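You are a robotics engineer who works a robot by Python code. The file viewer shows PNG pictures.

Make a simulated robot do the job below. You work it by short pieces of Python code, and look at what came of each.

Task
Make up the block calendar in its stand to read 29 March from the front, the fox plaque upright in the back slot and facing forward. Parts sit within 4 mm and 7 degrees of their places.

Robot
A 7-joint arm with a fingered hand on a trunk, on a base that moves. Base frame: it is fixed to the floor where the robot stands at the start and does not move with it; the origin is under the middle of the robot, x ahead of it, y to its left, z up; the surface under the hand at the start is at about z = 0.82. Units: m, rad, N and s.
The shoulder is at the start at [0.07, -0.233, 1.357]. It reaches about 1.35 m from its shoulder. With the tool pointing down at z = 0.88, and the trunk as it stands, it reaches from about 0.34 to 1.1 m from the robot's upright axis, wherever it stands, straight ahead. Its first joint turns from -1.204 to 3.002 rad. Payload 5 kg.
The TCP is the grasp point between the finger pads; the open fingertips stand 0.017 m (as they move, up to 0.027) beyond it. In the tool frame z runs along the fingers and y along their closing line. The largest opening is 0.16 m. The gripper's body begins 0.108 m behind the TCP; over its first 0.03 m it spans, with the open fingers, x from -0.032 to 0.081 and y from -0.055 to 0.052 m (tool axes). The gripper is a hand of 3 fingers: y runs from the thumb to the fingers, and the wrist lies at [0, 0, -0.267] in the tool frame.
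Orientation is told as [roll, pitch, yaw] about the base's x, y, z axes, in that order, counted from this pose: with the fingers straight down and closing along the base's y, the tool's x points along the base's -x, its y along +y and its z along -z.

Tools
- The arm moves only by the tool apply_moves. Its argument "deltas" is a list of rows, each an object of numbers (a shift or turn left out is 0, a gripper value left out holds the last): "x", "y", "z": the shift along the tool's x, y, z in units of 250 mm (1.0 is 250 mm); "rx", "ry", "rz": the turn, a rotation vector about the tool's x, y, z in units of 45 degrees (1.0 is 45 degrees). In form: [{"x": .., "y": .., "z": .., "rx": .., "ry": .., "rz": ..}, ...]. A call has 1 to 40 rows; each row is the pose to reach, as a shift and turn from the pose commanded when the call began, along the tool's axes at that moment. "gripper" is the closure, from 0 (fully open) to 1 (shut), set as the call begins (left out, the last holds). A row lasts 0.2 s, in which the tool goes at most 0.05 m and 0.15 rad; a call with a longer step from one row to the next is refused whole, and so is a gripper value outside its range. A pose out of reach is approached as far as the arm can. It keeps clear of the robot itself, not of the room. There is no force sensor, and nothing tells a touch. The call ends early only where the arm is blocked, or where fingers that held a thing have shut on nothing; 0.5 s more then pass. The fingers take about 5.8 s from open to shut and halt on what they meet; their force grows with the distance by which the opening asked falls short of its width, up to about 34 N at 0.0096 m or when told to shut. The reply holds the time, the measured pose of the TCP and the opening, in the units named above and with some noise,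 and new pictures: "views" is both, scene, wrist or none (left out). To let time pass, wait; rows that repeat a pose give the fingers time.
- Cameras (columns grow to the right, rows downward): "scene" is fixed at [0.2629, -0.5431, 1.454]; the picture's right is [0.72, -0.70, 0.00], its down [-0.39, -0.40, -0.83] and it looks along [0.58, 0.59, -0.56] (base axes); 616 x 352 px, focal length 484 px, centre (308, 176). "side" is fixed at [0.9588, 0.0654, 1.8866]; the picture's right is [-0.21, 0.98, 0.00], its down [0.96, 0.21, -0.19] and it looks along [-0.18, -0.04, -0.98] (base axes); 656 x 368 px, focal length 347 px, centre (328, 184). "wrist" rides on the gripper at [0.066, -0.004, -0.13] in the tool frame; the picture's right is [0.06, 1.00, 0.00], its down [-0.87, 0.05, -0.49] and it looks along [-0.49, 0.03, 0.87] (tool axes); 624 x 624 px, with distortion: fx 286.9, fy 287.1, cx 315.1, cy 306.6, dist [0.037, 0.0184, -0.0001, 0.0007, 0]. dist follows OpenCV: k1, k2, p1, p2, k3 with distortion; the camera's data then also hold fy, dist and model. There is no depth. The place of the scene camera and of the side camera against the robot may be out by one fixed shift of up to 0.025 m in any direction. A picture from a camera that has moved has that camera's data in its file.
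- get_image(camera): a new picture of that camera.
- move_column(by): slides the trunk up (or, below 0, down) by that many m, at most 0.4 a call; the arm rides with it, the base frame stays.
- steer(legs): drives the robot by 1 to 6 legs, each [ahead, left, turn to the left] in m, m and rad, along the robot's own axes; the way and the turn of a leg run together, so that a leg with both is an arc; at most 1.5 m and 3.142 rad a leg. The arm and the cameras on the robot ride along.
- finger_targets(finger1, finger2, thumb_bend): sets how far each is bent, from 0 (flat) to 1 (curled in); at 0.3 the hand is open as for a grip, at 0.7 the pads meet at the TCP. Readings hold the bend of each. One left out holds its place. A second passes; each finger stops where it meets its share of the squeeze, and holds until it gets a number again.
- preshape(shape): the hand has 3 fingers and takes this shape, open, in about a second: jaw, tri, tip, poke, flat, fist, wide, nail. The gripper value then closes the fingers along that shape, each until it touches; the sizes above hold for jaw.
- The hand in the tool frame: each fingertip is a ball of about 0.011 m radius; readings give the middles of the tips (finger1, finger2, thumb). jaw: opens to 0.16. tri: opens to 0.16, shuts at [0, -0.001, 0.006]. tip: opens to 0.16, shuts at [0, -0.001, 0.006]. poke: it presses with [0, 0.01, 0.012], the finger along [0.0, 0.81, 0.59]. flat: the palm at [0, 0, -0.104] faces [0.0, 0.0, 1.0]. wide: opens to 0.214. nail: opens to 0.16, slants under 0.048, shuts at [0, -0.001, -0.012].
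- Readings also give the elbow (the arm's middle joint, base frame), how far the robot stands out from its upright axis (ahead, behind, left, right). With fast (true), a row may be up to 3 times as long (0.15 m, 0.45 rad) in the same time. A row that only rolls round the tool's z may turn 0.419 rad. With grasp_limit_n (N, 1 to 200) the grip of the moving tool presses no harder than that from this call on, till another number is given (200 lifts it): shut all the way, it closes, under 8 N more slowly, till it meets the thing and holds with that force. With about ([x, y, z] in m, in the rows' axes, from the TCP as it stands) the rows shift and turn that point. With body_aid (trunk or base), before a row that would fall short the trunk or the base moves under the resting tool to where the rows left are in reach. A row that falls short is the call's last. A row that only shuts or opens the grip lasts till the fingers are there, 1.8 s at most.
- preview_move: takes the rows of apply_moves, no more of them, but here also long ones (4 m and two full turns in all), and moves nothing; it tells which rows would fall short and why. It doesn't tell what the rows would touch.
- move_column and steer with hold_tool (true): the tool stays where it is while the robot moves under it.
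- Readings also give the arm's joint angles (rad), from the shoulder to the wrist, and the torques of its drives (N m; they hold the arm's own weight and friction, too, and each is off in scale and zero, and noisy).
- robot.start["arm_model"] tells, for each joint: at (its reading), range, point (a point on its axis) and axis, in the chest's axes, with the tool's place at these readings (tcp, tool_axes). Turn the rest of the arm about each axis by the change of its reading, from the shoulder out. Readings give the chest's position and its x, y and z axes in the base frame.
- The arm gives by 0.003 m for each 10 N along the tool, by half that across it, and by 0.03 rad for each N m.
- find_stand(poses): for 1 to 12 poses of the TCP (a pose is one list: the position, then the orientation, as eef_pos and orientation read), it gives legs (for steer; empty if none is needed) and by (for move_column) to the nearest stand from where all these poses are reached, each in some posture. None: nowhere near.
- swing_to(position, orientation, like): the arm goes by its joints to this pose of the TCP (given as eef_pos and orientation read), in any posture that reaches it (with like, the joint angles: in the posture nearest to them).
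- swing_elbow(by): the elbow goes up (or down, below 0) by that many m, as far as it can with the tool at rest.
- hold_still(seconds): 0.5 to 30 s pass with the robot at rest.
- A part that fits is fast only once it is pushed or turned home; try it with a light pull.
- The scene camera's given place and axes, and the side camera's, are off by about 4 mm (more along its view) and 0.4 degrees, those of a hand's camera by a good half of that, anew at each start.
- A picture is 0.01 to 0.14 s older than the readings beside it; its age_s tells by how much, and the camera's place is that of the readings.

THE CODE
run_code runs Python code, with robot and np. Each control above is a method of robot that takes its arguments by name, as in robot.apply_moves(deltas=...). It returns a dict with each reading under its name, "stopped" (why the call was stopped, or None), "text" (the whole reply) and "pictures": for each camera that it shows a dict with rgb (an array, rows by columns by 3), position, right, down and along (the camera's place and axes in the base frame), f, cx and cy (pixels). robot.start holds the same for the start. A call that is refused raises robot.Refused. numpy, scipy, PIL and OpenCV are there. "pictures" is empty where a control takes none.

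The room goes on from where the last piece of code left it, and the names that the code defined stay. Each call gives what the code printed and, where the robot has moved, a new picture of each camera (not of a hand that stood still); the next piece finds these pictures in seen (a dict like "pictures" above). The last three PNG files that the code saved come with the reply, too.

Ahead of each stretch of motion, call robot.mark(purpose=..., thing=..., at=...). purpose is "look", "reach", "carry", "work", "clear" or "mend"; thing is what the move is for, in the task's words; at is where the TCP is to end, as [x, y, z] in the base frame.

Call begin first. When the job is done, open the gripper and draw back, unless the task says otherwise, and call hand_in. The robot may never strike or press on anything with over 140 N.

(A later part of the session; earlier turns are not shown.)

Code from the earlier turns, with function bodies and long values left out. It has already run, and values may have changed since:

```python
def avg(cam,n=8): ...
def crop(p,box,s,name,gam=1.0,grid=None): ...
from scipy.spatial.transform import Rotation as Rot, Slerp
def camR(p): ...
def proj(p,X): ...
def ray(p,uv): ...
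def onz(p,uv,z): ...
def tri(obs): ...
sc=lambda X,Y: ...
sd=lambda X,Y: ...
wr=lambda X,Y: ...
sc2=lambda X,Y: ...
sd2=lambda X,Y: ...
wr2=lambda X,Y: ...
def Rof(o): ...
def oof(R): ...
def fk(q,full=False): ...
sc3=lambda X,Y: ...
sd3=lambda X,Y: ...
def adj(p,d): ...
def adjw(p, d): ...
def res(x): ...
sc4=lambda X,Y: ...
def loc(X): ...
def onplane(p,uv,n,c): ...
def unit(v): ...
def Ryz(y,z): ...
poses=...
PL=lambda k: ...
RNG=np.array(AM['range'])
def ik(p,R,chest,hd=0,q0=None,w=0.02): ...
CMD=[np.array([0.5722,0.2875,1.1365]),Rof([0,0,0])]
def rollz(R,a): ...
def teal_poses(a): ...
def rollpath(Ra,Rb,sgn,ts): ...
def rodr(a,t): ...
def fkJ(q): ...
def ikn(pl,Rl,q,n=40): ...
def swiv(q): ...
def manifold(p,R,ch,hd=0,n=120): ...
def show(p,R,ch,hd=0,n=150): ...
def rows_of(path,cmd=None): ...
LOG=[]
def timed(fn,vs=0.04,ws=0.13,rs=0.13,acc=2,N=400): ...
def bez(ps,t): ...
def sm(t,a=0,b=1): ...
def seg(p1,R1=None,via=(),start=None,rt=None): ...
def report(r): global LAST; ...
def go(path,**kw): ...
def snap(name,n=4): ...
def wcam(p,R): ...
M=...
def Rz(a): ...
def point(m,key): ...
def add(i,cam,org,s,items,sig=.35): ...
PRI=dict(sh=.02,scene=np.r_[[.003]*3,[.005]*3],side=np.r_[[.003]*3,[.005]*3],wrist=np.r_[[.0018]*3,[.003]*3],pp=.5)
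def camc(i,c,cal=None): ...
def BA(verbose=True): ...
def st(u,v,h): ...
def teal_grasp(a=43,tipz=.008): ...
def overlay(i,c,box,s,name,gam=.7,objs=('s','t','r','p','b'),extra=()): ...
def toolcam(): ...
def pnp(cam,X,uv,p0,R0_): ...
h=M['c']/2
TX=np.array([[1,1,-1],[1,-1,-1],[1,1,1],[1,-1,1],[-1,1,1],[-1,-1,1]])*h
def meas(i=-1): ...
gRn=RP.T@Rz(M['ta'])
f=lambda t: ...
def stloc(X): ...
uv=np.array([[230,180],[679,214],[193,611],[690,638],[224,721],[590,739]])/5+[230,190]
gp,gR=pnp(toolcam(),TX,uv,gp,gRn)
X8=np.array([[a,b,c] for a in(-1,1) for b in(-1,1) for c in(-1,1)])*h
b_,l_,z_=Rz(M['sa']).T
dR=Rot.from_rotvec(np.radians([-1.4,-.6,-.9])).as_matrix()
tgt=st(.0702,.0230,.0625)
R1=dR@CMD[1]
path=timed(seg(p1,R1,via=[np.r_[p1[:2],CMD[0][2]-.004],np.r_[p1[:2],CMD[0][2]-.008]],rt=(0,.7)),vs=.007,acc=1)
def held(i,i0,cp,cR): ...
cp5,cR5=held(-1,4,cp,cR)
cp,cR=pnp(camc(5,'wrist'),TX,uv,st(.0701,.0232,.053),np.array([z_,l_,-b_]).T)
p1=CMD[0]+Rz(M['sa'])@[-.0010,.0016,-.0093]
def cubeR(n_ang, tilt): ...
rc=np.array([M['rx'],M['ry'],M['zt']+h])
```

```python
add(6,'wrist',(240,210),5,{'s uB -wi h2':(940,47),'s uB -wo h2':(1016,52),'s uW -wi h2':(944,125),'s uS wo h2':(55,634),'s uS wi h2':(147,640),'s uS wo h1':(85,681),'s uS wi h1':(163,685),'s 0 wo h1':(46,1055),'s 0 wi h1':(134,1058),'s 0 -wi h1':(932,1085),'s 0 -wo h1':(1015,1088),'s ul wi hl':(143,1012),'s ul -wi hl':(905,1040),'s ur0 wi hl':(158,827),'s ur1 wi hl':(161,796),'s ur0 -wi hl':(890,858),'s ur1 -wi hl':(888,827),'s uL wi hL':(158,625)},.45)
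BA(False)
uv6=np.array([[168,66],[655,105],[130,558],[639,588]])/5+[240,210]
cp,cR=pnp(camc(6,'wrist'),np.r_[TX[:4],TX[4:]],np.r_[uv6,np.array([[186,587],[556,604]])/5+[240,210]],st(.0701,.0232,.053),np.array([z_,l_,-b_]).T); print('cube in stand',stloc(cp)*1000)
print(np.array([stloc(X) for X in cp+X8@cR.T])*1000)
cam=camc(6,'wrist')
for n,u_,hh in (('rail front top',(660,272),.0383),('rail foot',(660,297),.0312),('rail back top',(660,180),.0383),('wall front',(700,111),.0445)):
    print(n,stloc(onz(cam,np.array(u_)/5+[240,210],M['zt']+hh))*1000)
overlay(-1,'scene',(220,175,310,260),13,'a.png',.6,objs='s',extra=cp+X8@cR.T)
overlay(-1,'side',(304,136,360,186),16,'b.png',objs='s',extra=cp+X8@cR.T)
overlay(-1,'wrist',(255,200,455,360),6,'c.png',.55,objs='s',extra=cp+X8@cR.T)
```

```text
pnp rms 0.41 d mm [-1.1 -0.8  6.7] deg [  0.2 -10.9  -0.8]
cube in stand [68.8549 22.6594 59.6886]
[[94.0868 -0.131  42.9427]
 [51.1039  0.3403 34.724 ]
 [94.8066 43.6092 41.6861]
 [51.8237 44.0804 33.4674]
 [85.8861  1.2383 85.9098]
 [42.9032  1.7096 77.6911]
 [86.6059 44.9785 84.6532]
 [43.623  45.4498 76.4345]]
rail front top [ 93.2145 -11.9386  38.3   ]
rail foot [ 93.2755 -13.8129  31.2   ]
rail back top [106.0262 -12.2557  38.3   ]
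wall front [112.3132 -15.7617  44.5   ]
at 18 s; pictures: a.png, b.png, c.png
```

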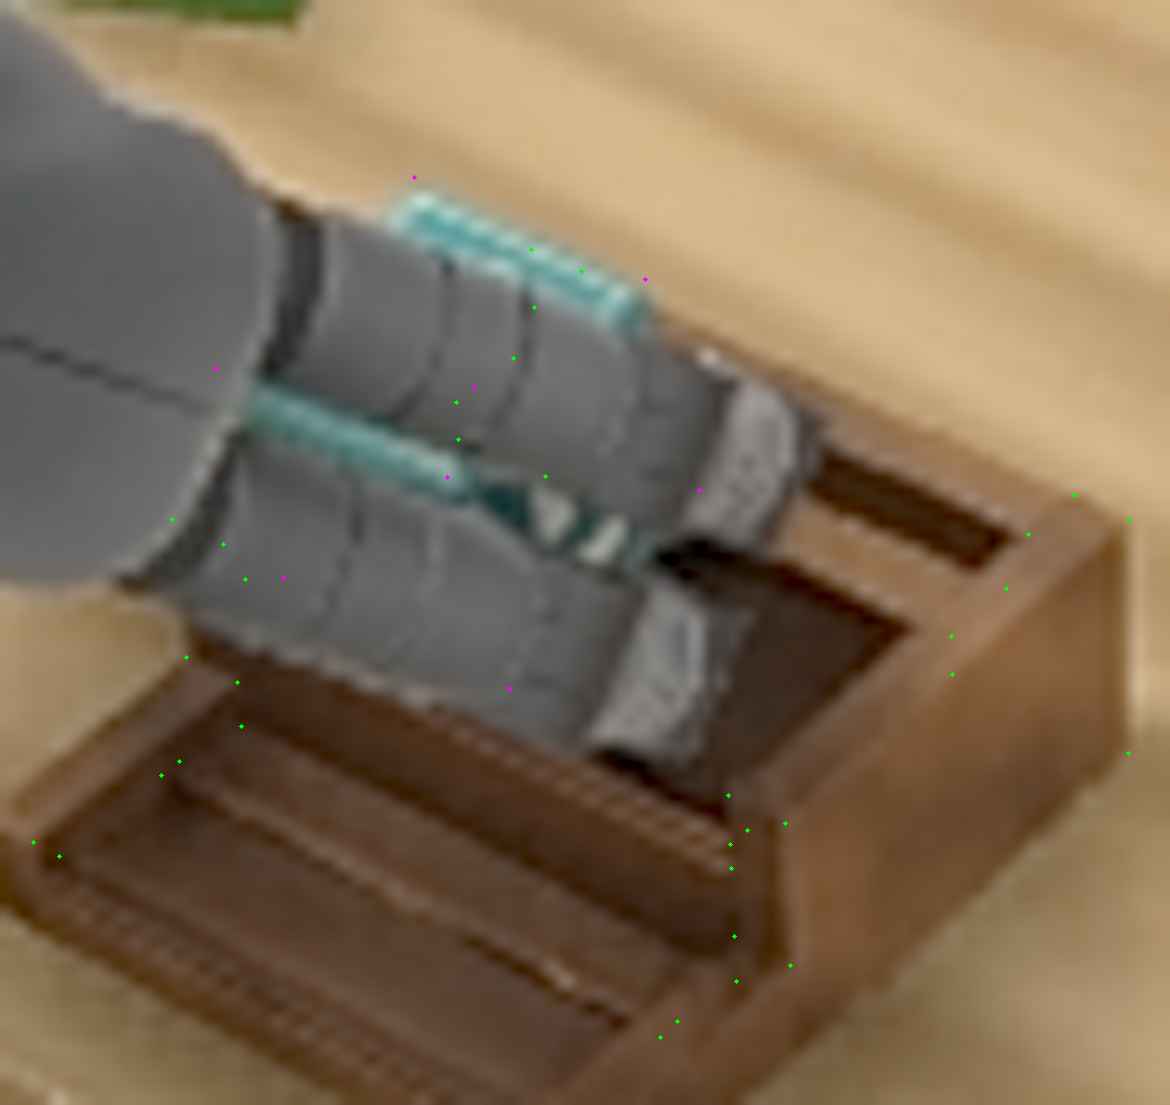

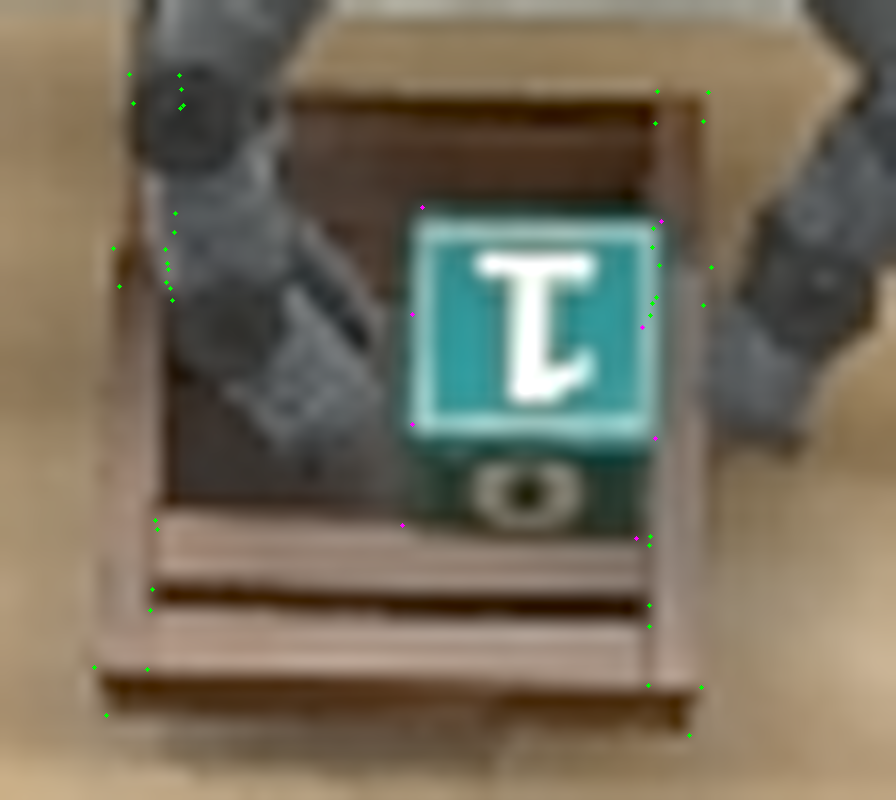

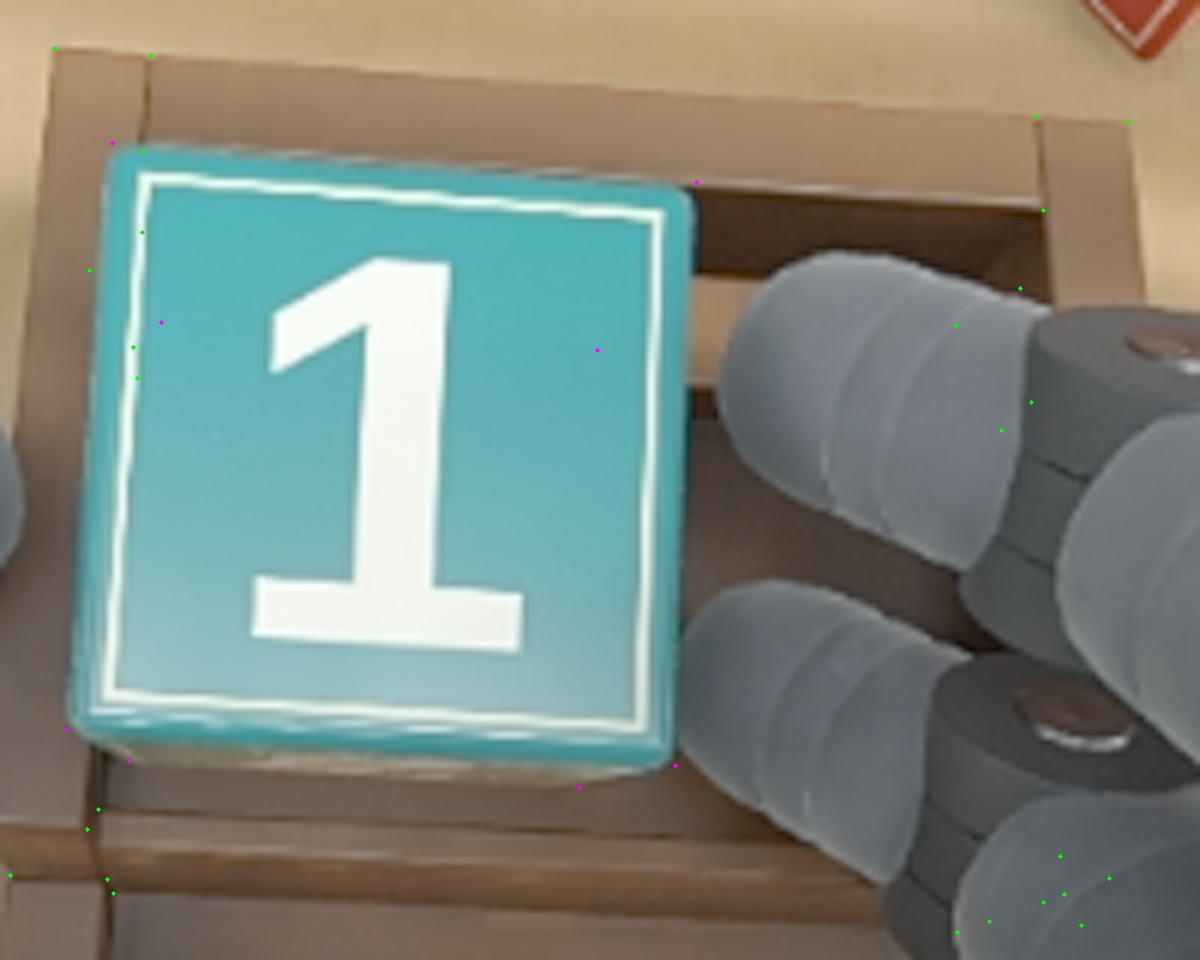

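```python
M.update(cc=.045,cw=.039)
_point=point
def wl(m,k): return np.array([np.sign(v)*(m['cc'] if abs(v)==2 else m['cw'])/2 for v in k])   # 2: on the face, 1: on the white line
def point(m,key):
    if key[0][0]=='w':
        o=key[0][1:]; return np.array([m[o+'x'],m[o+'y'],m['zt']+m['cc']/2+(m['hF'] if o.endswith('S') else 0)])+Rz(m[o+'a'])@wl(m,key[1:])
    if key[0][0] in 'tr': return _point(m,key)+[0,0,(m['cc']-m['c'])/2]
    return _point(m,key)
add(2,'wrist',(230,190),7,{'wt 2 1 -1':(403,101),'wt 2 -1 -1':(790,128),'wt 2 -1 1':(781,475),'wt 2 1 1':(374,448),'wt 1 1 2':(373,492),'wt 1 -1 2':(777,519),'wt -1 -1 2':(731,664),'wt -1 1 2':(388,645)},.25)
add(1,'wrist',(98,196),14,{'wt 2 1 -1':(391,142),'wt 2 -1 -1':(918,272),'wt 2 -1 1':(722,570),'wt 2 1 1':(156,438),'wt 1 1 2':(140,492),'wt 1 -1 2':(712,617),'wt -1 1 2':(300,885)},.3)
add(4,'wrist',(400,120),8,{'wr 1 -1 2':(276,275),'wr -1 -1 2':(571,91),'wr -1 1 2':(855,352),'wr 1 1 2':(557,552),'wr 2 -1 1':(243,313),'wr 2 1 1':(515,589),'wr 2 1 -1':(324,829),'wr 2 -1 -1':(96,585)},.25)
BA()
h=M['cc']/2; X8=np.array([[a,b,c] for a in(-1,1) for b in(-1,1) for c in(-1,1)])*h
b_,l_,z_=Rz(M['sa']).T
Xw=[wl(M,k) for k in ((2,1,-1),(2,-1,-1),(2,-1,1),(2,1,1))]
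cp,cR=pnp(camc(6,'wrist'),Xw,np.array([(146,177),(660,215),(641,724),(109,694)])/6+[255,200],st(.0701,.0232,.053),np.array([z_,l_,-b_]).T); print('cube in stand',stloc(cp)*1000)
print(np.array([stloc(X) for X in cp+X8@cR.T])*1000)
print(pnp(toolcam(),Xw,np.array([(254,203),(654,231),(657,611),(224,586)])/5+[230,190],gp,gRn)[0])
```

```text
cost 142.0178308069804 571
zt 820.0(1.1), sx 627.2(0.7), sy -13.1(0.4), sa 10.4(0.1), wo 56.3(0.1), wi 46.5(0.1), h1 18.7(0.2), h2 44.9(0.2), uS 42.8(0.1), uB 123.6(0.3), uW 112.4(0.3), uR0 93.6(0.4), uR1 106.8(0.6), hR 38.5(0.5), hF 31.5(0.3), uL 46.5(0.2), hL 35.9(0.3), ul 4.6(0.1), hl 12.7(0.3), ur0 26.0(0.1), ur1 29.8(0.1), hf 10.3(0.3), c 43.7(0.1), tx 691.0(0.9), ty -193.3(0.7), ta 159.6(0.2), rx 835.6(1.1), ry -64.8(0.5), ra 138.8(0.2), px 1021.0(1.4), py 145.4(0.7), pa -100.3(0.2), pH 130.1(0.5), pW 91.6(0.6), ph 19.6(0.5), bx 1182.2(1.9), by -161.1(0.9), ba 37.1(0.4), bL 92.5(0.7), bw 20.2(0.5), cc 44.8(0.2), cw 39.0(0.1)
sh [ -1.2 -11.3 -13.9]; scene [ 0.1  0.7  0.5 -4.7 -3.5 -2.5]; side [-0.1 -0.9 -0.8 -1.7  1.8  1.2]; wrist [ 0.3  1.4 -0.4 -0.9 -1.9 -3.1]; pp [-0. -0.]; v0 [ 0.7 -0.1 -0.2 -0.   0.6  0.5]; v1 [-0.8  0.   0.4  0.6 -0.4  1. ]; v2 [ 0.1  0.4 -0.6 -0.5  0.1 -1.1]; v4 [ 0.3  0.4  1.4 -0.2 -0.2 -0.3]; v5 [-0.   0.5 -0.7 -0.2 -0.4 -0.4]; v6 [-0.2 -0.8 -0.3  0.2  0.  -0.3]; 
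  out (1, 'wrist', ('r', -1.0, 1.0, 1.0)) [-0.1  1.1]
pnp rms 0.08 d mm [-0.3 -0.3  4.8] deg [  1.5 -10.7  -0.5]
cube in stand [69.7733 22.968  57.8352]
[[95.7301  0.2308 40.1873]
 [51.7689  0.5922 31.8093]
 [96.1528 44.9818 39.8994]
 [52.1915 45.3431 31.5214]
 [87.355   0.5928 84.149 ]
 [43.3938  0.9541 75.7711]
 [87.7777 45.3437 83.8611]
 [43.8165 45.7051 75.4832]]
pnp rms 0.12 d mm [-0.1 -0.1  0.8] deg [ 1.3 -0.1  0.8]
[-0.0022  0.001   0.0098]
at 18 s; pictures: none, as the robot has not moved
```

```python
def tool_at(i):
    c=camc(i,'wrist'); t=toolcam(); R=camR(c).T@camR(t); return c['position']-R@t['position'],R
pt,Rt=tool_at(6); print('tool-cmd',(pt-CMD[0])*1000); print(np.array([stloc(pt+Rt@np.array(t)) for t in LAST['fingertips']])*1000)
off=pt-CMD[0]
robot.mark(purpose='mend',thing='teal number cube (2)',at=[float(v) for v in CMD[0]+[0,0,.002]])
p1=CMD[0]+[0,0,.005]
r=go([(p1,CMD[1])]*5,gripper=1.0,grasp_limit_n=10)
e=snap('teal regrip')
overlay(-1,'wrist',(240,200,460,440),5,'a.png',.55,objs='s')
```

```text
tool-cmd [-0.138   1.9368 -0.6618]
[[ 79.5516 -15.7436  68.8935]
 [ 58.4013 -16.3059  46.644 ]
 [ 67.9621  64.4861  56.4891]]
t 19.8 stopped None | pos [0.6864, 0.0224, 0.8855] err mm [-0.1  2.  -0.9] rot err [-0.     0.003  0.004] w 0.0418
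   tips [[0.0149, 0.0331, 0.0069], [-0.0145, 0.0318, 0.0063], [0.0002, -0.0308, 0.0042]] bend [0.59, 0.59, 0.6] 
   q [1.716, 0.155, -2.253, 2.173, -1.194, -1.035, -1.264] tau [43.75, -0.86, 15.72, 3.36, -0.85, -1.03, -0.29] 
   chest [0.0057, -0.0037, 1.3566] base [0.0023, 0.0017, 0.003]
7 teal regrip cam in read tool [ 0.0661 -0.0042 -0.1292] in cmd tool [ 0.0661 -0.006  -0.1283]
at 20 s; pictures: scene, wrist, side, a.png
```

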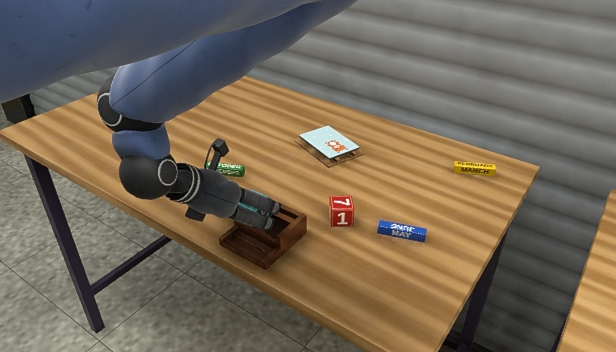

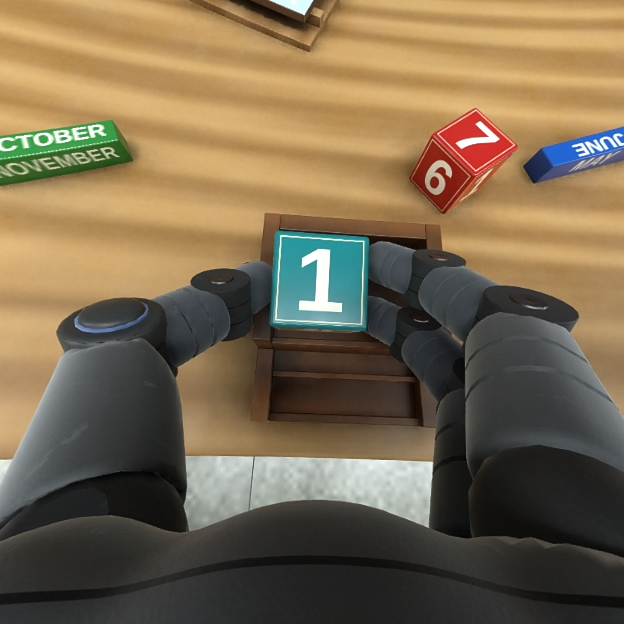

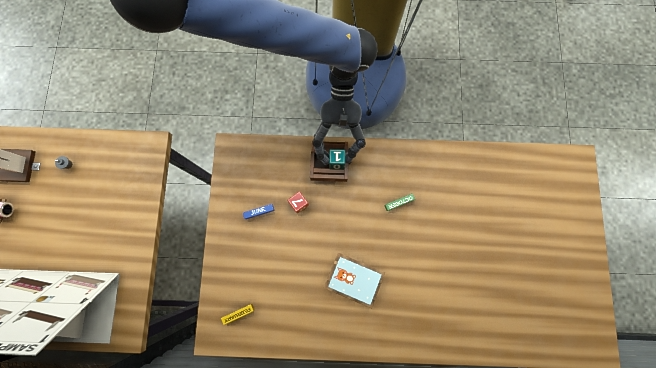

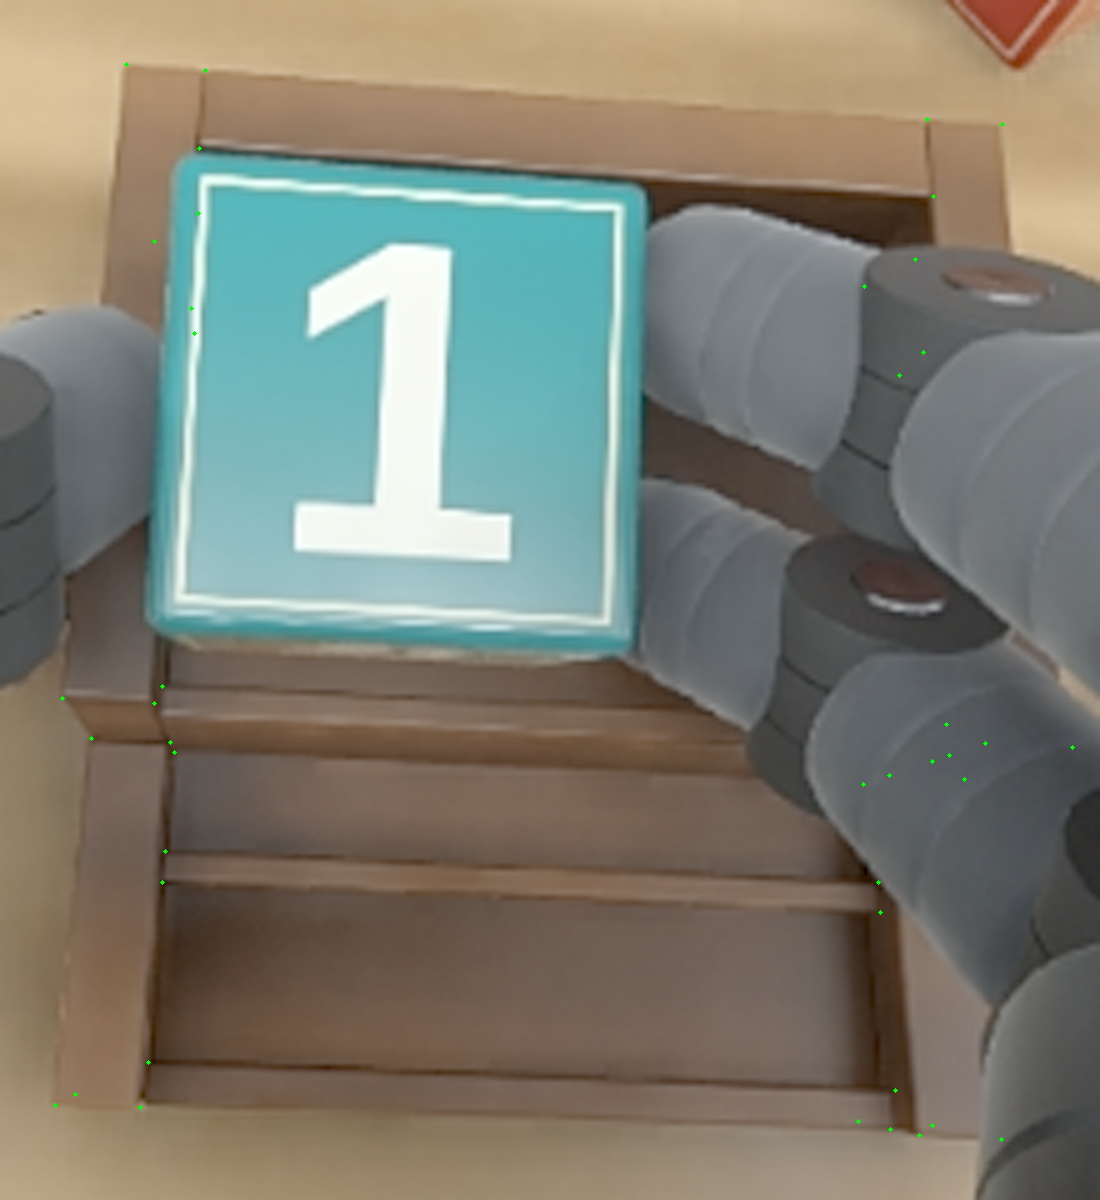

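```python
add(7,'wrist',(240,200),5,{'s uB wo h2':(125,65),'s uB wi h2':(205,71),'s uB -wi h2':(928,120),'s uB -wo h2':(1003,125),'s uW -wi h2':(932,198),'s uS wo h2':(62,696),'s uS wi h2':(154,702),'s uS wo h1':(91,739),'s uS wi h1':(168,743),'s 0 wo h1':(54,1104),'s 0 wi h1':(140,1107),'s 0 -wi h1':(918,1135),'s ul wi hl':(149,1062),'s ul -wi hl':(894,1090),'s ur0 wi hl':(163,882),'s ur1 wi hl':(166,852),'s ur0 -wi hl':(880,912),'s ur1 -wi hl':(878,882),'s uL wi hL':(164,685)},.45)
BA(False)
Rcube=np.array([z_,l_,-b_]).T
cp,cR=pnp(camc(7,'wrist'),Xw,np.array([(204,178),(621,208),(607,624),(179,598)])/5+[240,200],st(.0701,.0232,.053),Rcube); print('cube in stand',stloc(cp)*1000)
print(np.array([stloc(X) for X in cp+X8@cR.T])[:4]*1000)
edge=cp+cR@[-h,0,h]; tgt=st(.0474,.0232,M['hF']+.0008); rv=Rot.from_matrix(Rcube@cR.T).as_rotvec(); print(stloc(edge),np.degrees(rv))
if np.linalg.norm(edge-tgt)<.007 and np.linalg.norm(rv)<.25:
    path=[]
    for a,b in ((.5,.05),(.95,.15),(1,.4),(1,.7),(1,.9),(1,1)):
        dR=Rot.from_rotvec(rv*b).as_matrix(); path.append((edge+(tgt-edge)*a+dR@(CMD[0]-edge),dR@CMD[1]))
    r=go(path); e=snap('teal levelled')
    overlay(-1,'wrist',(240,200,460,440),5,'a.png',.55,objs='s')
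```

```text
pnp rms 0.17 d mm [-0.2 -0.3  5.2] deg [  2.6 -11.4  -0.1]
cube in stand [69.8827 22.8884 58.1906]
[[96.3039  0.6553 40.5896]
 [52.4742  0.7754 31.5422]
 [96.3394 45.4072 41.0113]
 [52.5097 45.5272 31.9638]]
[0.0525 0.0232 0.0318] [-2.6227 11.3778  0.1016]
t 21.3 stopped None | pos [0.6896, 0.0237, 0.8835] err mm [ 1.5  2.7 -0.2] rot err [-0.001 -0.002 -0.   ] w 0.041
   tips [[0.0147, 0.0318, 0.0062], [-0.0145, 0.0318, 0.0063], [0.0001, -0.0307, 0.0052]] bend [0.59, 0.59, 0.6] 
   q [1.747, 0.22, -2.182, 2.133, -1.098, -0.763, -1.463] tau [45.14, -0.3, 17.43, 2.38, -0.43, -0.78, -0.35] 
   chest [0.006, -0.0041, 1.3566] base [0.0023, 0.0017, 0.003]
8 teal levelled cam in read tool [ 0.0644 -0.0034 -0.1304] in cmd tool [ 0.0657 -0.006  -0.1292]
at 21 s; pictures: scene, wrist, side, a.png
```

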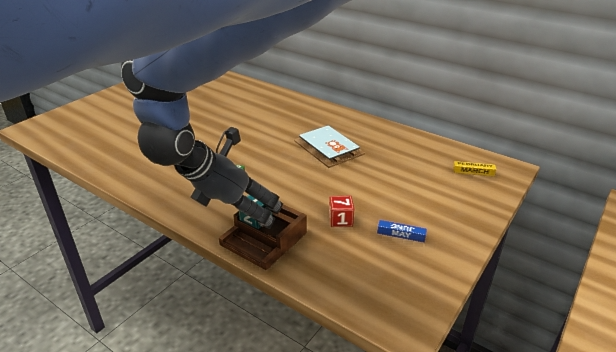

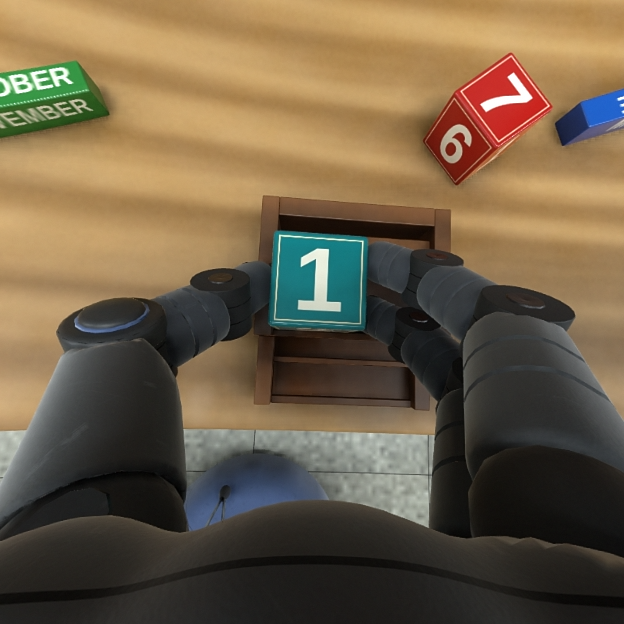

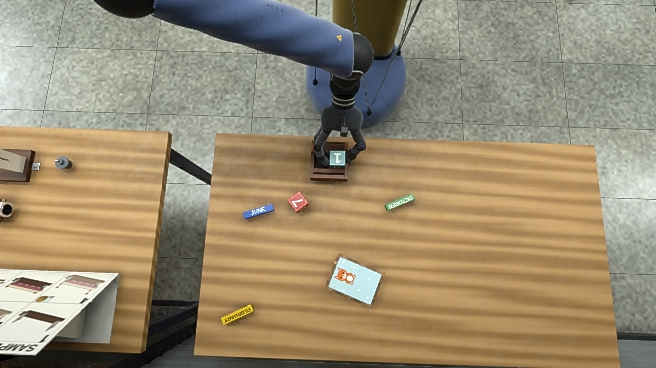

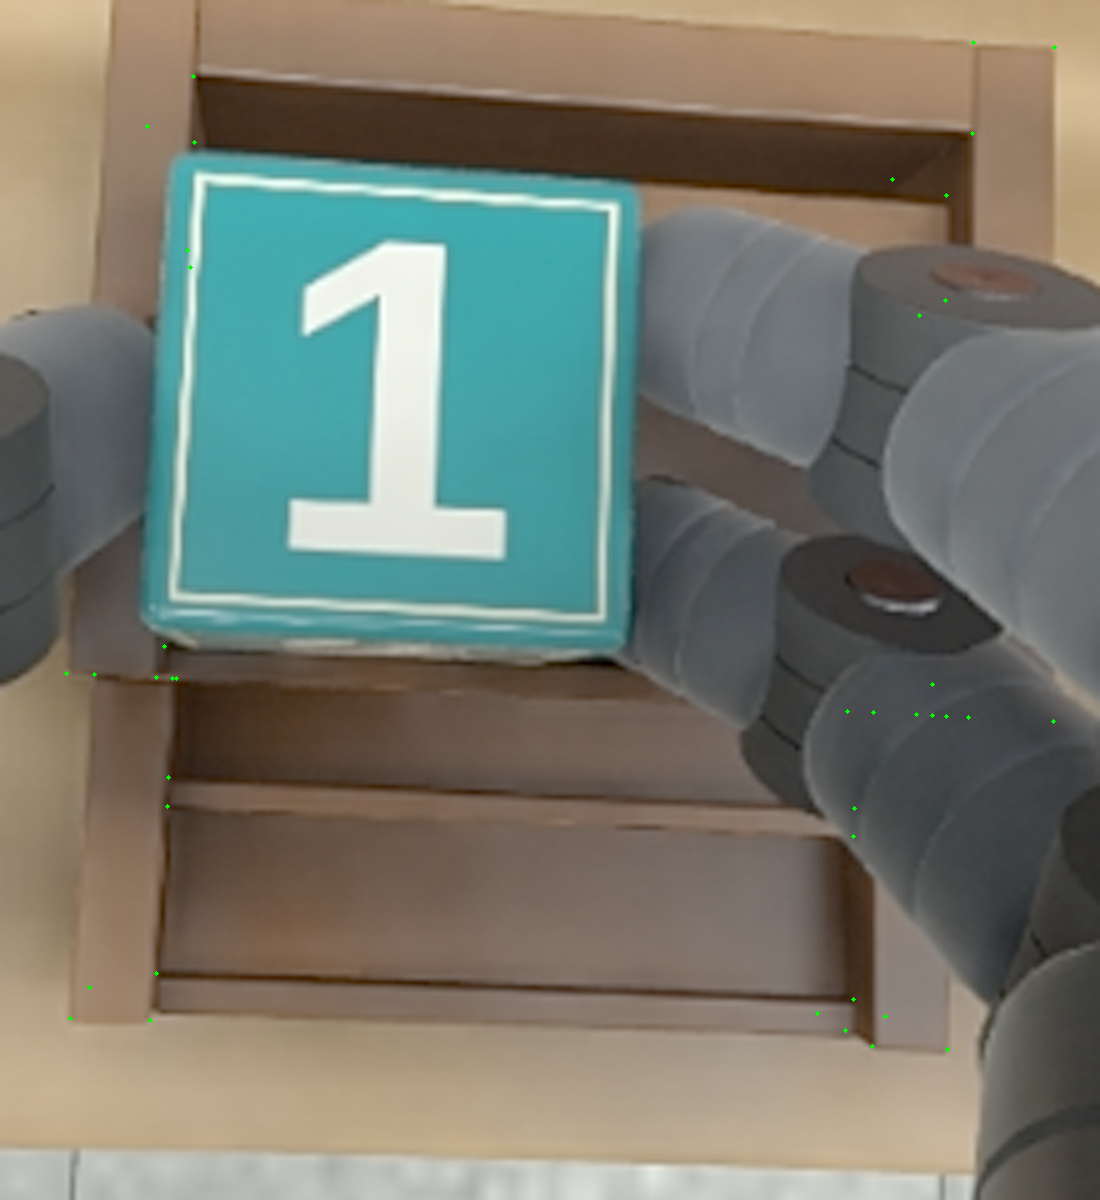

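```python
add(8,'wrist',(240,200),5,{'s uB -wi h2':(975,43),'s uB -wo h2':(1055,47),'s uW -wi h2':(973,134),'s uW wi h2':(193,76),'s uS wo h2':(67,673),'s 0 wo h1':(70,1020),'s 0 wi h1':(151,1023),'s 0 -wi h1':(873,1049),'s 0 -wo h1':(948,1052),'s ul wi hl':(158,976),'s ul -wi hl':(855,1001),'s ur0 wi hl':(169,808),'s ur1 wi hl':(170,779),'s uR1 -wi hR':(947,202)},.45)
BA(False)
cp,cR=pnp(camc(8,'wrist'),Xw,np.array([(200,177),(616,207),(602,619),(173,596)])/5+[240,200],st(.0701,.0232,.053),Rcube); print('cube in stand',stloc(cp)*1000)
if stloc(cp)[2]<.056:
    robot.mark(purpose='clear',thing='teal number cube (2)',at=[float(v) for v in CMD[0]+[0,0,.1]])
    r=go([tuple(CMD)],gripper=0.62); e=snap('teal released 2')
    overlay(-1,'wrist',(240,200,460,440),5,'a.png',.55,objs='s')
def best(p,R,ch,hd=0):
    Rc=Rz(hd); out=None
    for q3 in (-2.5,-2.3,-2.0,-1.6):
        for q7 in (-1.5,0,1.5):
            q=ikn(Rc.T@(p-ch),Rc.T@R,np.array([1.7,.2,q3,1.6,-1,0,q7]))
            if q is not None:
                m=np.minimum(q-RNG[:,0],RNG[:,1]-q).min()
                if out is None or m>out[0]: out=(m,q)
    if out is not None:
        q,e_=ik(p,R,np.array(ch),hd,out[1]); m=np.minimum(q-RNG[:,0],RNG[:,1]-q).min()
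        if e_<.005 and m>out[0]: out=(m,q)
    return 'none' if out is None else 'm %.2f %s'%(out[0],out[1].round(2))
for ch in ([0.005,0,1.355],[0.16,0,1.355],[0.16,0.15,1.355],[0.2,0.15,1.5],[0.2,0,1.5],[0.2,0.25,1.5]):
    print(ch)
    for tl in (30,45):
        t=np.radians(tl)
        print('  R pick',tl,best(rc,cubeR(M['ra'],-t),ch)); print('  L final',tl,best(st(.07,-.023,.06),cubeR(M['sa']+np.pi,-t),ch)); print('  az185',tl,best(rc,cubeR(np.radians(95),-t),ch))
    print('  bar',best(*poses['barP'],ch))
```

```text
pnp rms 0.08 d mm [-0.7 -0.1  1.7] deg [-0.5  0.6 -0.2]
cube in stand [69.3629 23.2561 54.6967]
t 22.5 stopped None | pos [0.6895, 0.0237, 0.8839] err mm [1.4 2.7 0.2] rot err [-0.001 -0.002 -0.   ] w 0.06
   tips [[0.0152, 0.0413, 0.0059], [-0.0153, 0.0391, 0.0057], [-0.0002, -0.0422, 0.0048]] bend [0.55, 0.55, 0.55] 
   q [1.747, 0.22, -2.182, 2.133, -1.098, -0.761, -1.463] tau [44.66, -1.06, 17.62, 2.67, -0.5, -0.83, -0.24] 
   chest [0.0058, -0.004, 1.3566] base [0.0023, 0.0017, 0.003]
9 teal released 2 cam in read tool [ 0.0645 -0.0033 -0.1304] in cmd tool [ 0.0659 -0.0059 -0.1296]
[0.005, 0, 1.355]
  R pick 30 m 0.03 [ 1.63 -0.15 -2.5   0.89 -1.44  0.7   0.01]
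  L final 30 m 0.20 [ 1.86 -0.11 -2.36  1.69 -1.26  0.19 -0.09]
  az185 30 m 0.07 [ 1.61 -0.06 -2.49  0.8  -1.36  1.01  0.6 ]
  R pick 45 none
  L final 45 m 0.07 [ 1.83 -0.31 -2.48  1.57 -1.39  0.28 -0.08]
  az185 45 none
  bar none
[0.16, 0, 1.355]
  R pick 30 m 0.20 [ 1.76  0.01 -2.37  1.5  -1.26  0.53  0.48]
  L final 30 m 0.24 [ 1.91 -0.16 -2.32  2.02 -1.22  0.15  0.26]
  az185 30 m 0.29 [ 1.71  0.21 -2.27  1.47 -1.15  0.68  1.09]
  R pick 45 m 0.00 [ 1.7  -0.21 -2.56  1.25 -1.44  0.8   0.24]
  L final 45 m 0.05 [ 1.87 -0.35 -2.39  1.9  -1.37  0.28  0.27]
  az185 45 m 0.10 [ 1.67  0.03 -2.46  1.21 -1.28  1.07  0.82]
  bar m 0.31 [ 1.59  0.13 -2.26  0.73 -1.09  0.51  0.06]
[0.16, 0.15, 1.355]
  R pick 30 m 0.17 [ 1.77  0.25 -2.38  1.61 -1.3   0.39  0.36]
  L final 30 m 0.17 [ 1.87  0.13 -2.36  2.19 -1.3  -0.06  0.18]
  az185 30 m 0.23 [ 1.74  0.4  -2.34  1.53 -1.2   0.62  0.91]
  R pick 45 m 0.00 [ 1.73  0.02 -2.57  1.41 -1.41  0.63  0.22]
  L final 45 m 0.08 [ 1.86 -0.14 -2.48  2.1  -1.35  0.08  0.29]
  az185 45 m 0.04 [ 1.66  0.23 -2.45  1.25 -1.42  0.93  0.61]
  bar m 0.33 [ 1.57  0.29 -2.2   0.69 -1.14  0.47 -0.14]
[0.2, 0.15, 1.5]
  R pick 30 m 0.20 [ 1.54  0.25 -2.35  1.52 -1.26  0.22  0.38]
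  L final 30 m 0.13 [ 1.58  0.1  -2.41  2.06 -1.33 -0.27  0.23]
  az185 30 m 0.29 [ 1.49  0.42 -2.25  1.44 -1.18  0.44  0.89]
  R pick 45 m 0.06 [ 1.49  0.04 -2.51  1.29 -1.4   0.47  0.26]
  L final 45 m 0.02 [ 1.55 -0.12 -2.51  1.95 -1.44 -0.11  0.34]
  az185 45 m 0.12 [ 1.47  0.22 -2.45  1.16 -1.28  0.83  0.68]
  bar m 0.40 [ 1.39  0.31 -2.08  0.67 -1.06  0.32 -0.16]
[0.2, 0, 1.5]
  R pick 30 m 0.21 [ 1.53  0.01 -2.35  1.41 -1.25  0.35  0.49]
  L final 30 m 0.18 [ 1.61 -0.18 -2.37  1.9  -1.29 -0.06  0.3 ]
  az185 30 m 0.33 [ 1.48  0.21 -2.24  1.39 -1.13  0.5   1.06]
  R pick 45 m 0.00 [ 1.47 -0.21 -2.57  1.12 -1.4   0.67  0.3 ]
  L final 45 m 0.03 [ 1.57 -0.37 -2.48  1.75 -1.42  0.11  0.32]
  az185 45 m 0.18 [ 1.44  0.04 -2.39  1.09 -1.29  0.89  0.81]
  bar m 0.41 [ 1.41  0.15 -2.15  0.7  -1.04  0.34  0.03]
[0.2, 0.25, 1.5]
  R pick 30 m 0.19 [ 1.55  0.4  -2.38  1.55 -1.26  0.15  0.27]
  L final 30 m 0.12 [ 1.58  0.3  -2.45  2.12 -1.34 -0.4   0.11]
  az185 30 m 0.26 [ 1.5   0.54 -2.27  1.43 -1.21  0.42  0.75]
  R pick 45 m 0.06 [ 1.5   0.19 -2.5   1.33 -1.4   0.36  0.19]
  L final 45 m 0.00 [ 1.54  0.06 -2.55  2.03 -1.46 -0.26  0.31]
  az185 45 m 0.09 [ 1.45  0.34 -2.42  1.13 -1.38  0.76  0.51]
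  bar m 0.43 [ 1.38  0.37 -2.14  0.58 -1.04  0.4  -0.27]
at 23 s; pictures: scene, wrist, side, a.png
```

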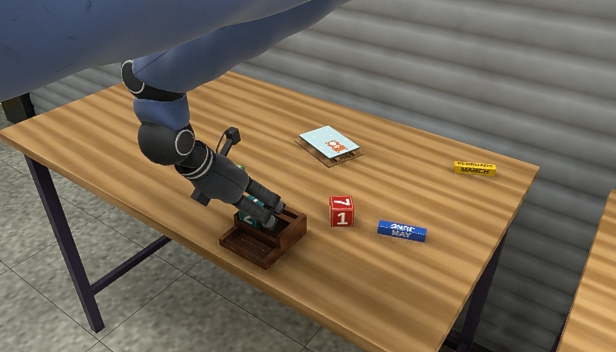

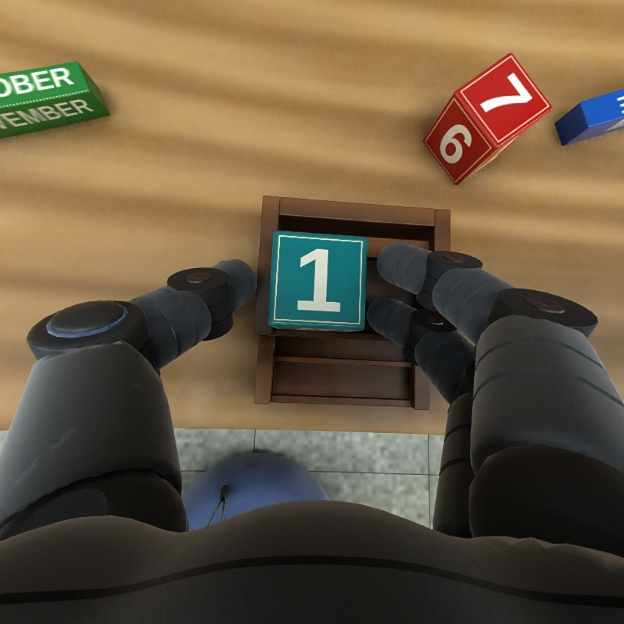

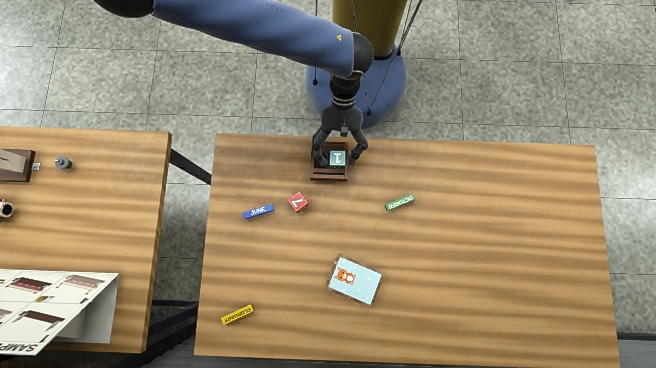

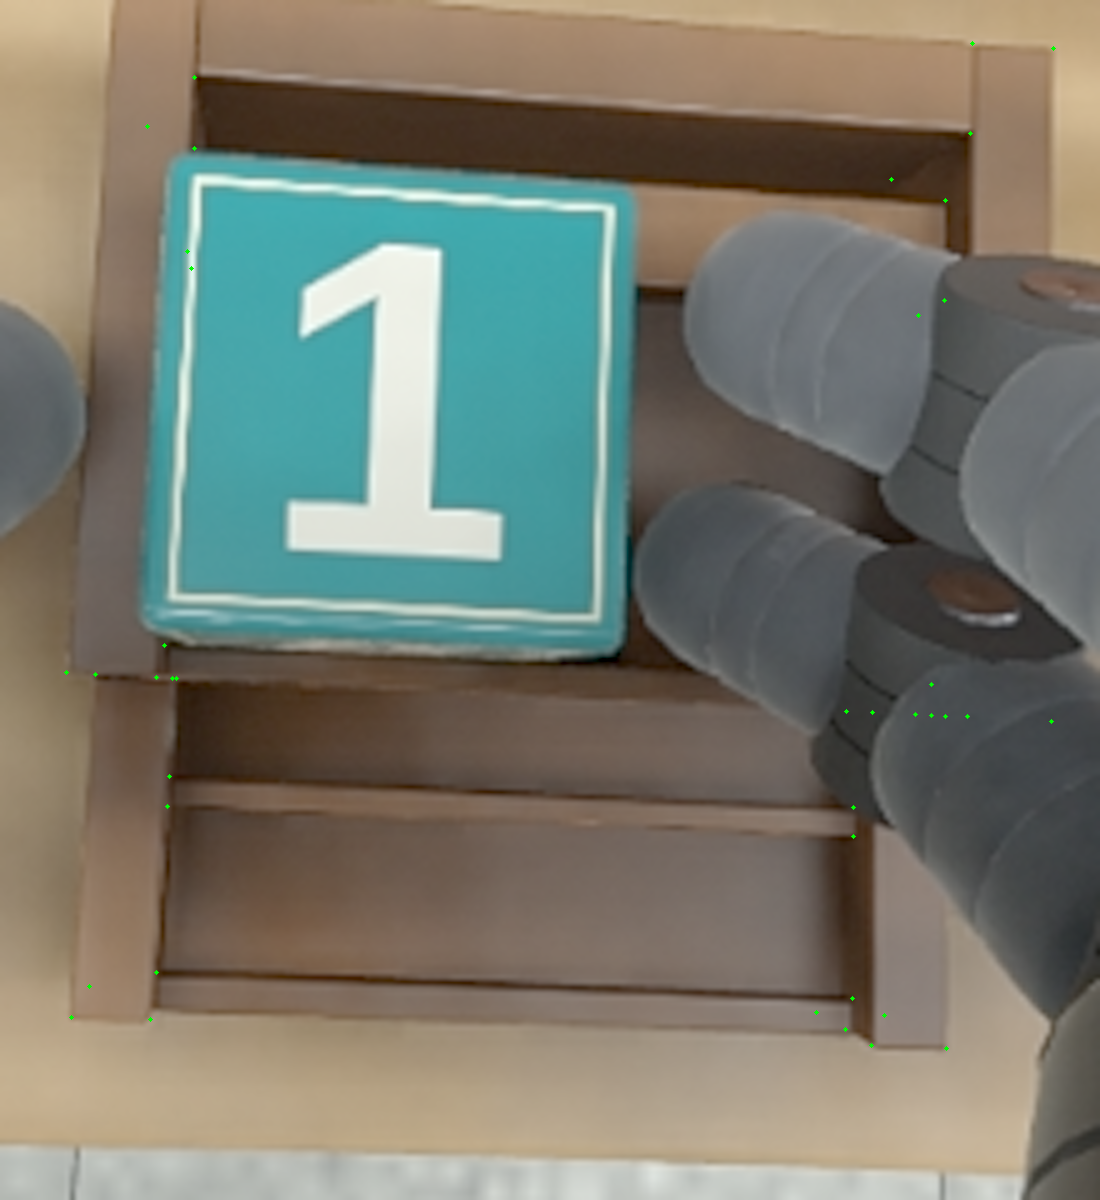

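```python
T=toolcam()
for nm,i,ds in (('0.16',0,[(533,268),(580,315),(105,274),(78,322)]),('0.075',2,[(468,260),(561,307),(184,279),(73,322)]),('0.06',9,[(452,259),(547,303),(199,279),(88,319)]),('0.041',8,[(436,256),(526,299),(218,278),(110,314)])):
    print(nm,[onplane(T,uv,np.array([1.,0,0]),np.array([xx,0,0]))[1:].round(4).tolist() for uv,xx in zip(ds,(.0275,.0285,.013,.014))],LOG[i]['r']['fingertips'][0][1:])
crop(LOG[3]['side'],(240,60,320,170),10,'a.png',.5)
crop(LOG[2]['scene'],(180,190,340,310),8,'b.png',.5)
```

```text
0.16 [[0.0827, -0.0245], [0.0692, -0.0627], [-0.0856, -0.0215], [-0.0705, -0.0576]] [0.0896, 0.0065]
0.075 [[0.0607, -0.0188], [0.0675, -0.0586], [-0.0548, -0.0216], [-0.0718, -0.0577]] [0.0474, 0.0061]
0.06 [[0.0543, -0.0186], [0.0652, -0.0565], [-0.0491, -0.0207], [-0.069, -0.0558]] [0.0413, 0.0059]
0.041 [[0.0489, -0.0158], [0.0606, -0.0546], [-0.0419, -0.0186], [-0.0649, -0.0525]] [0.0318, 0.0062]
at 23 s; pictures: a.png, b.png
```

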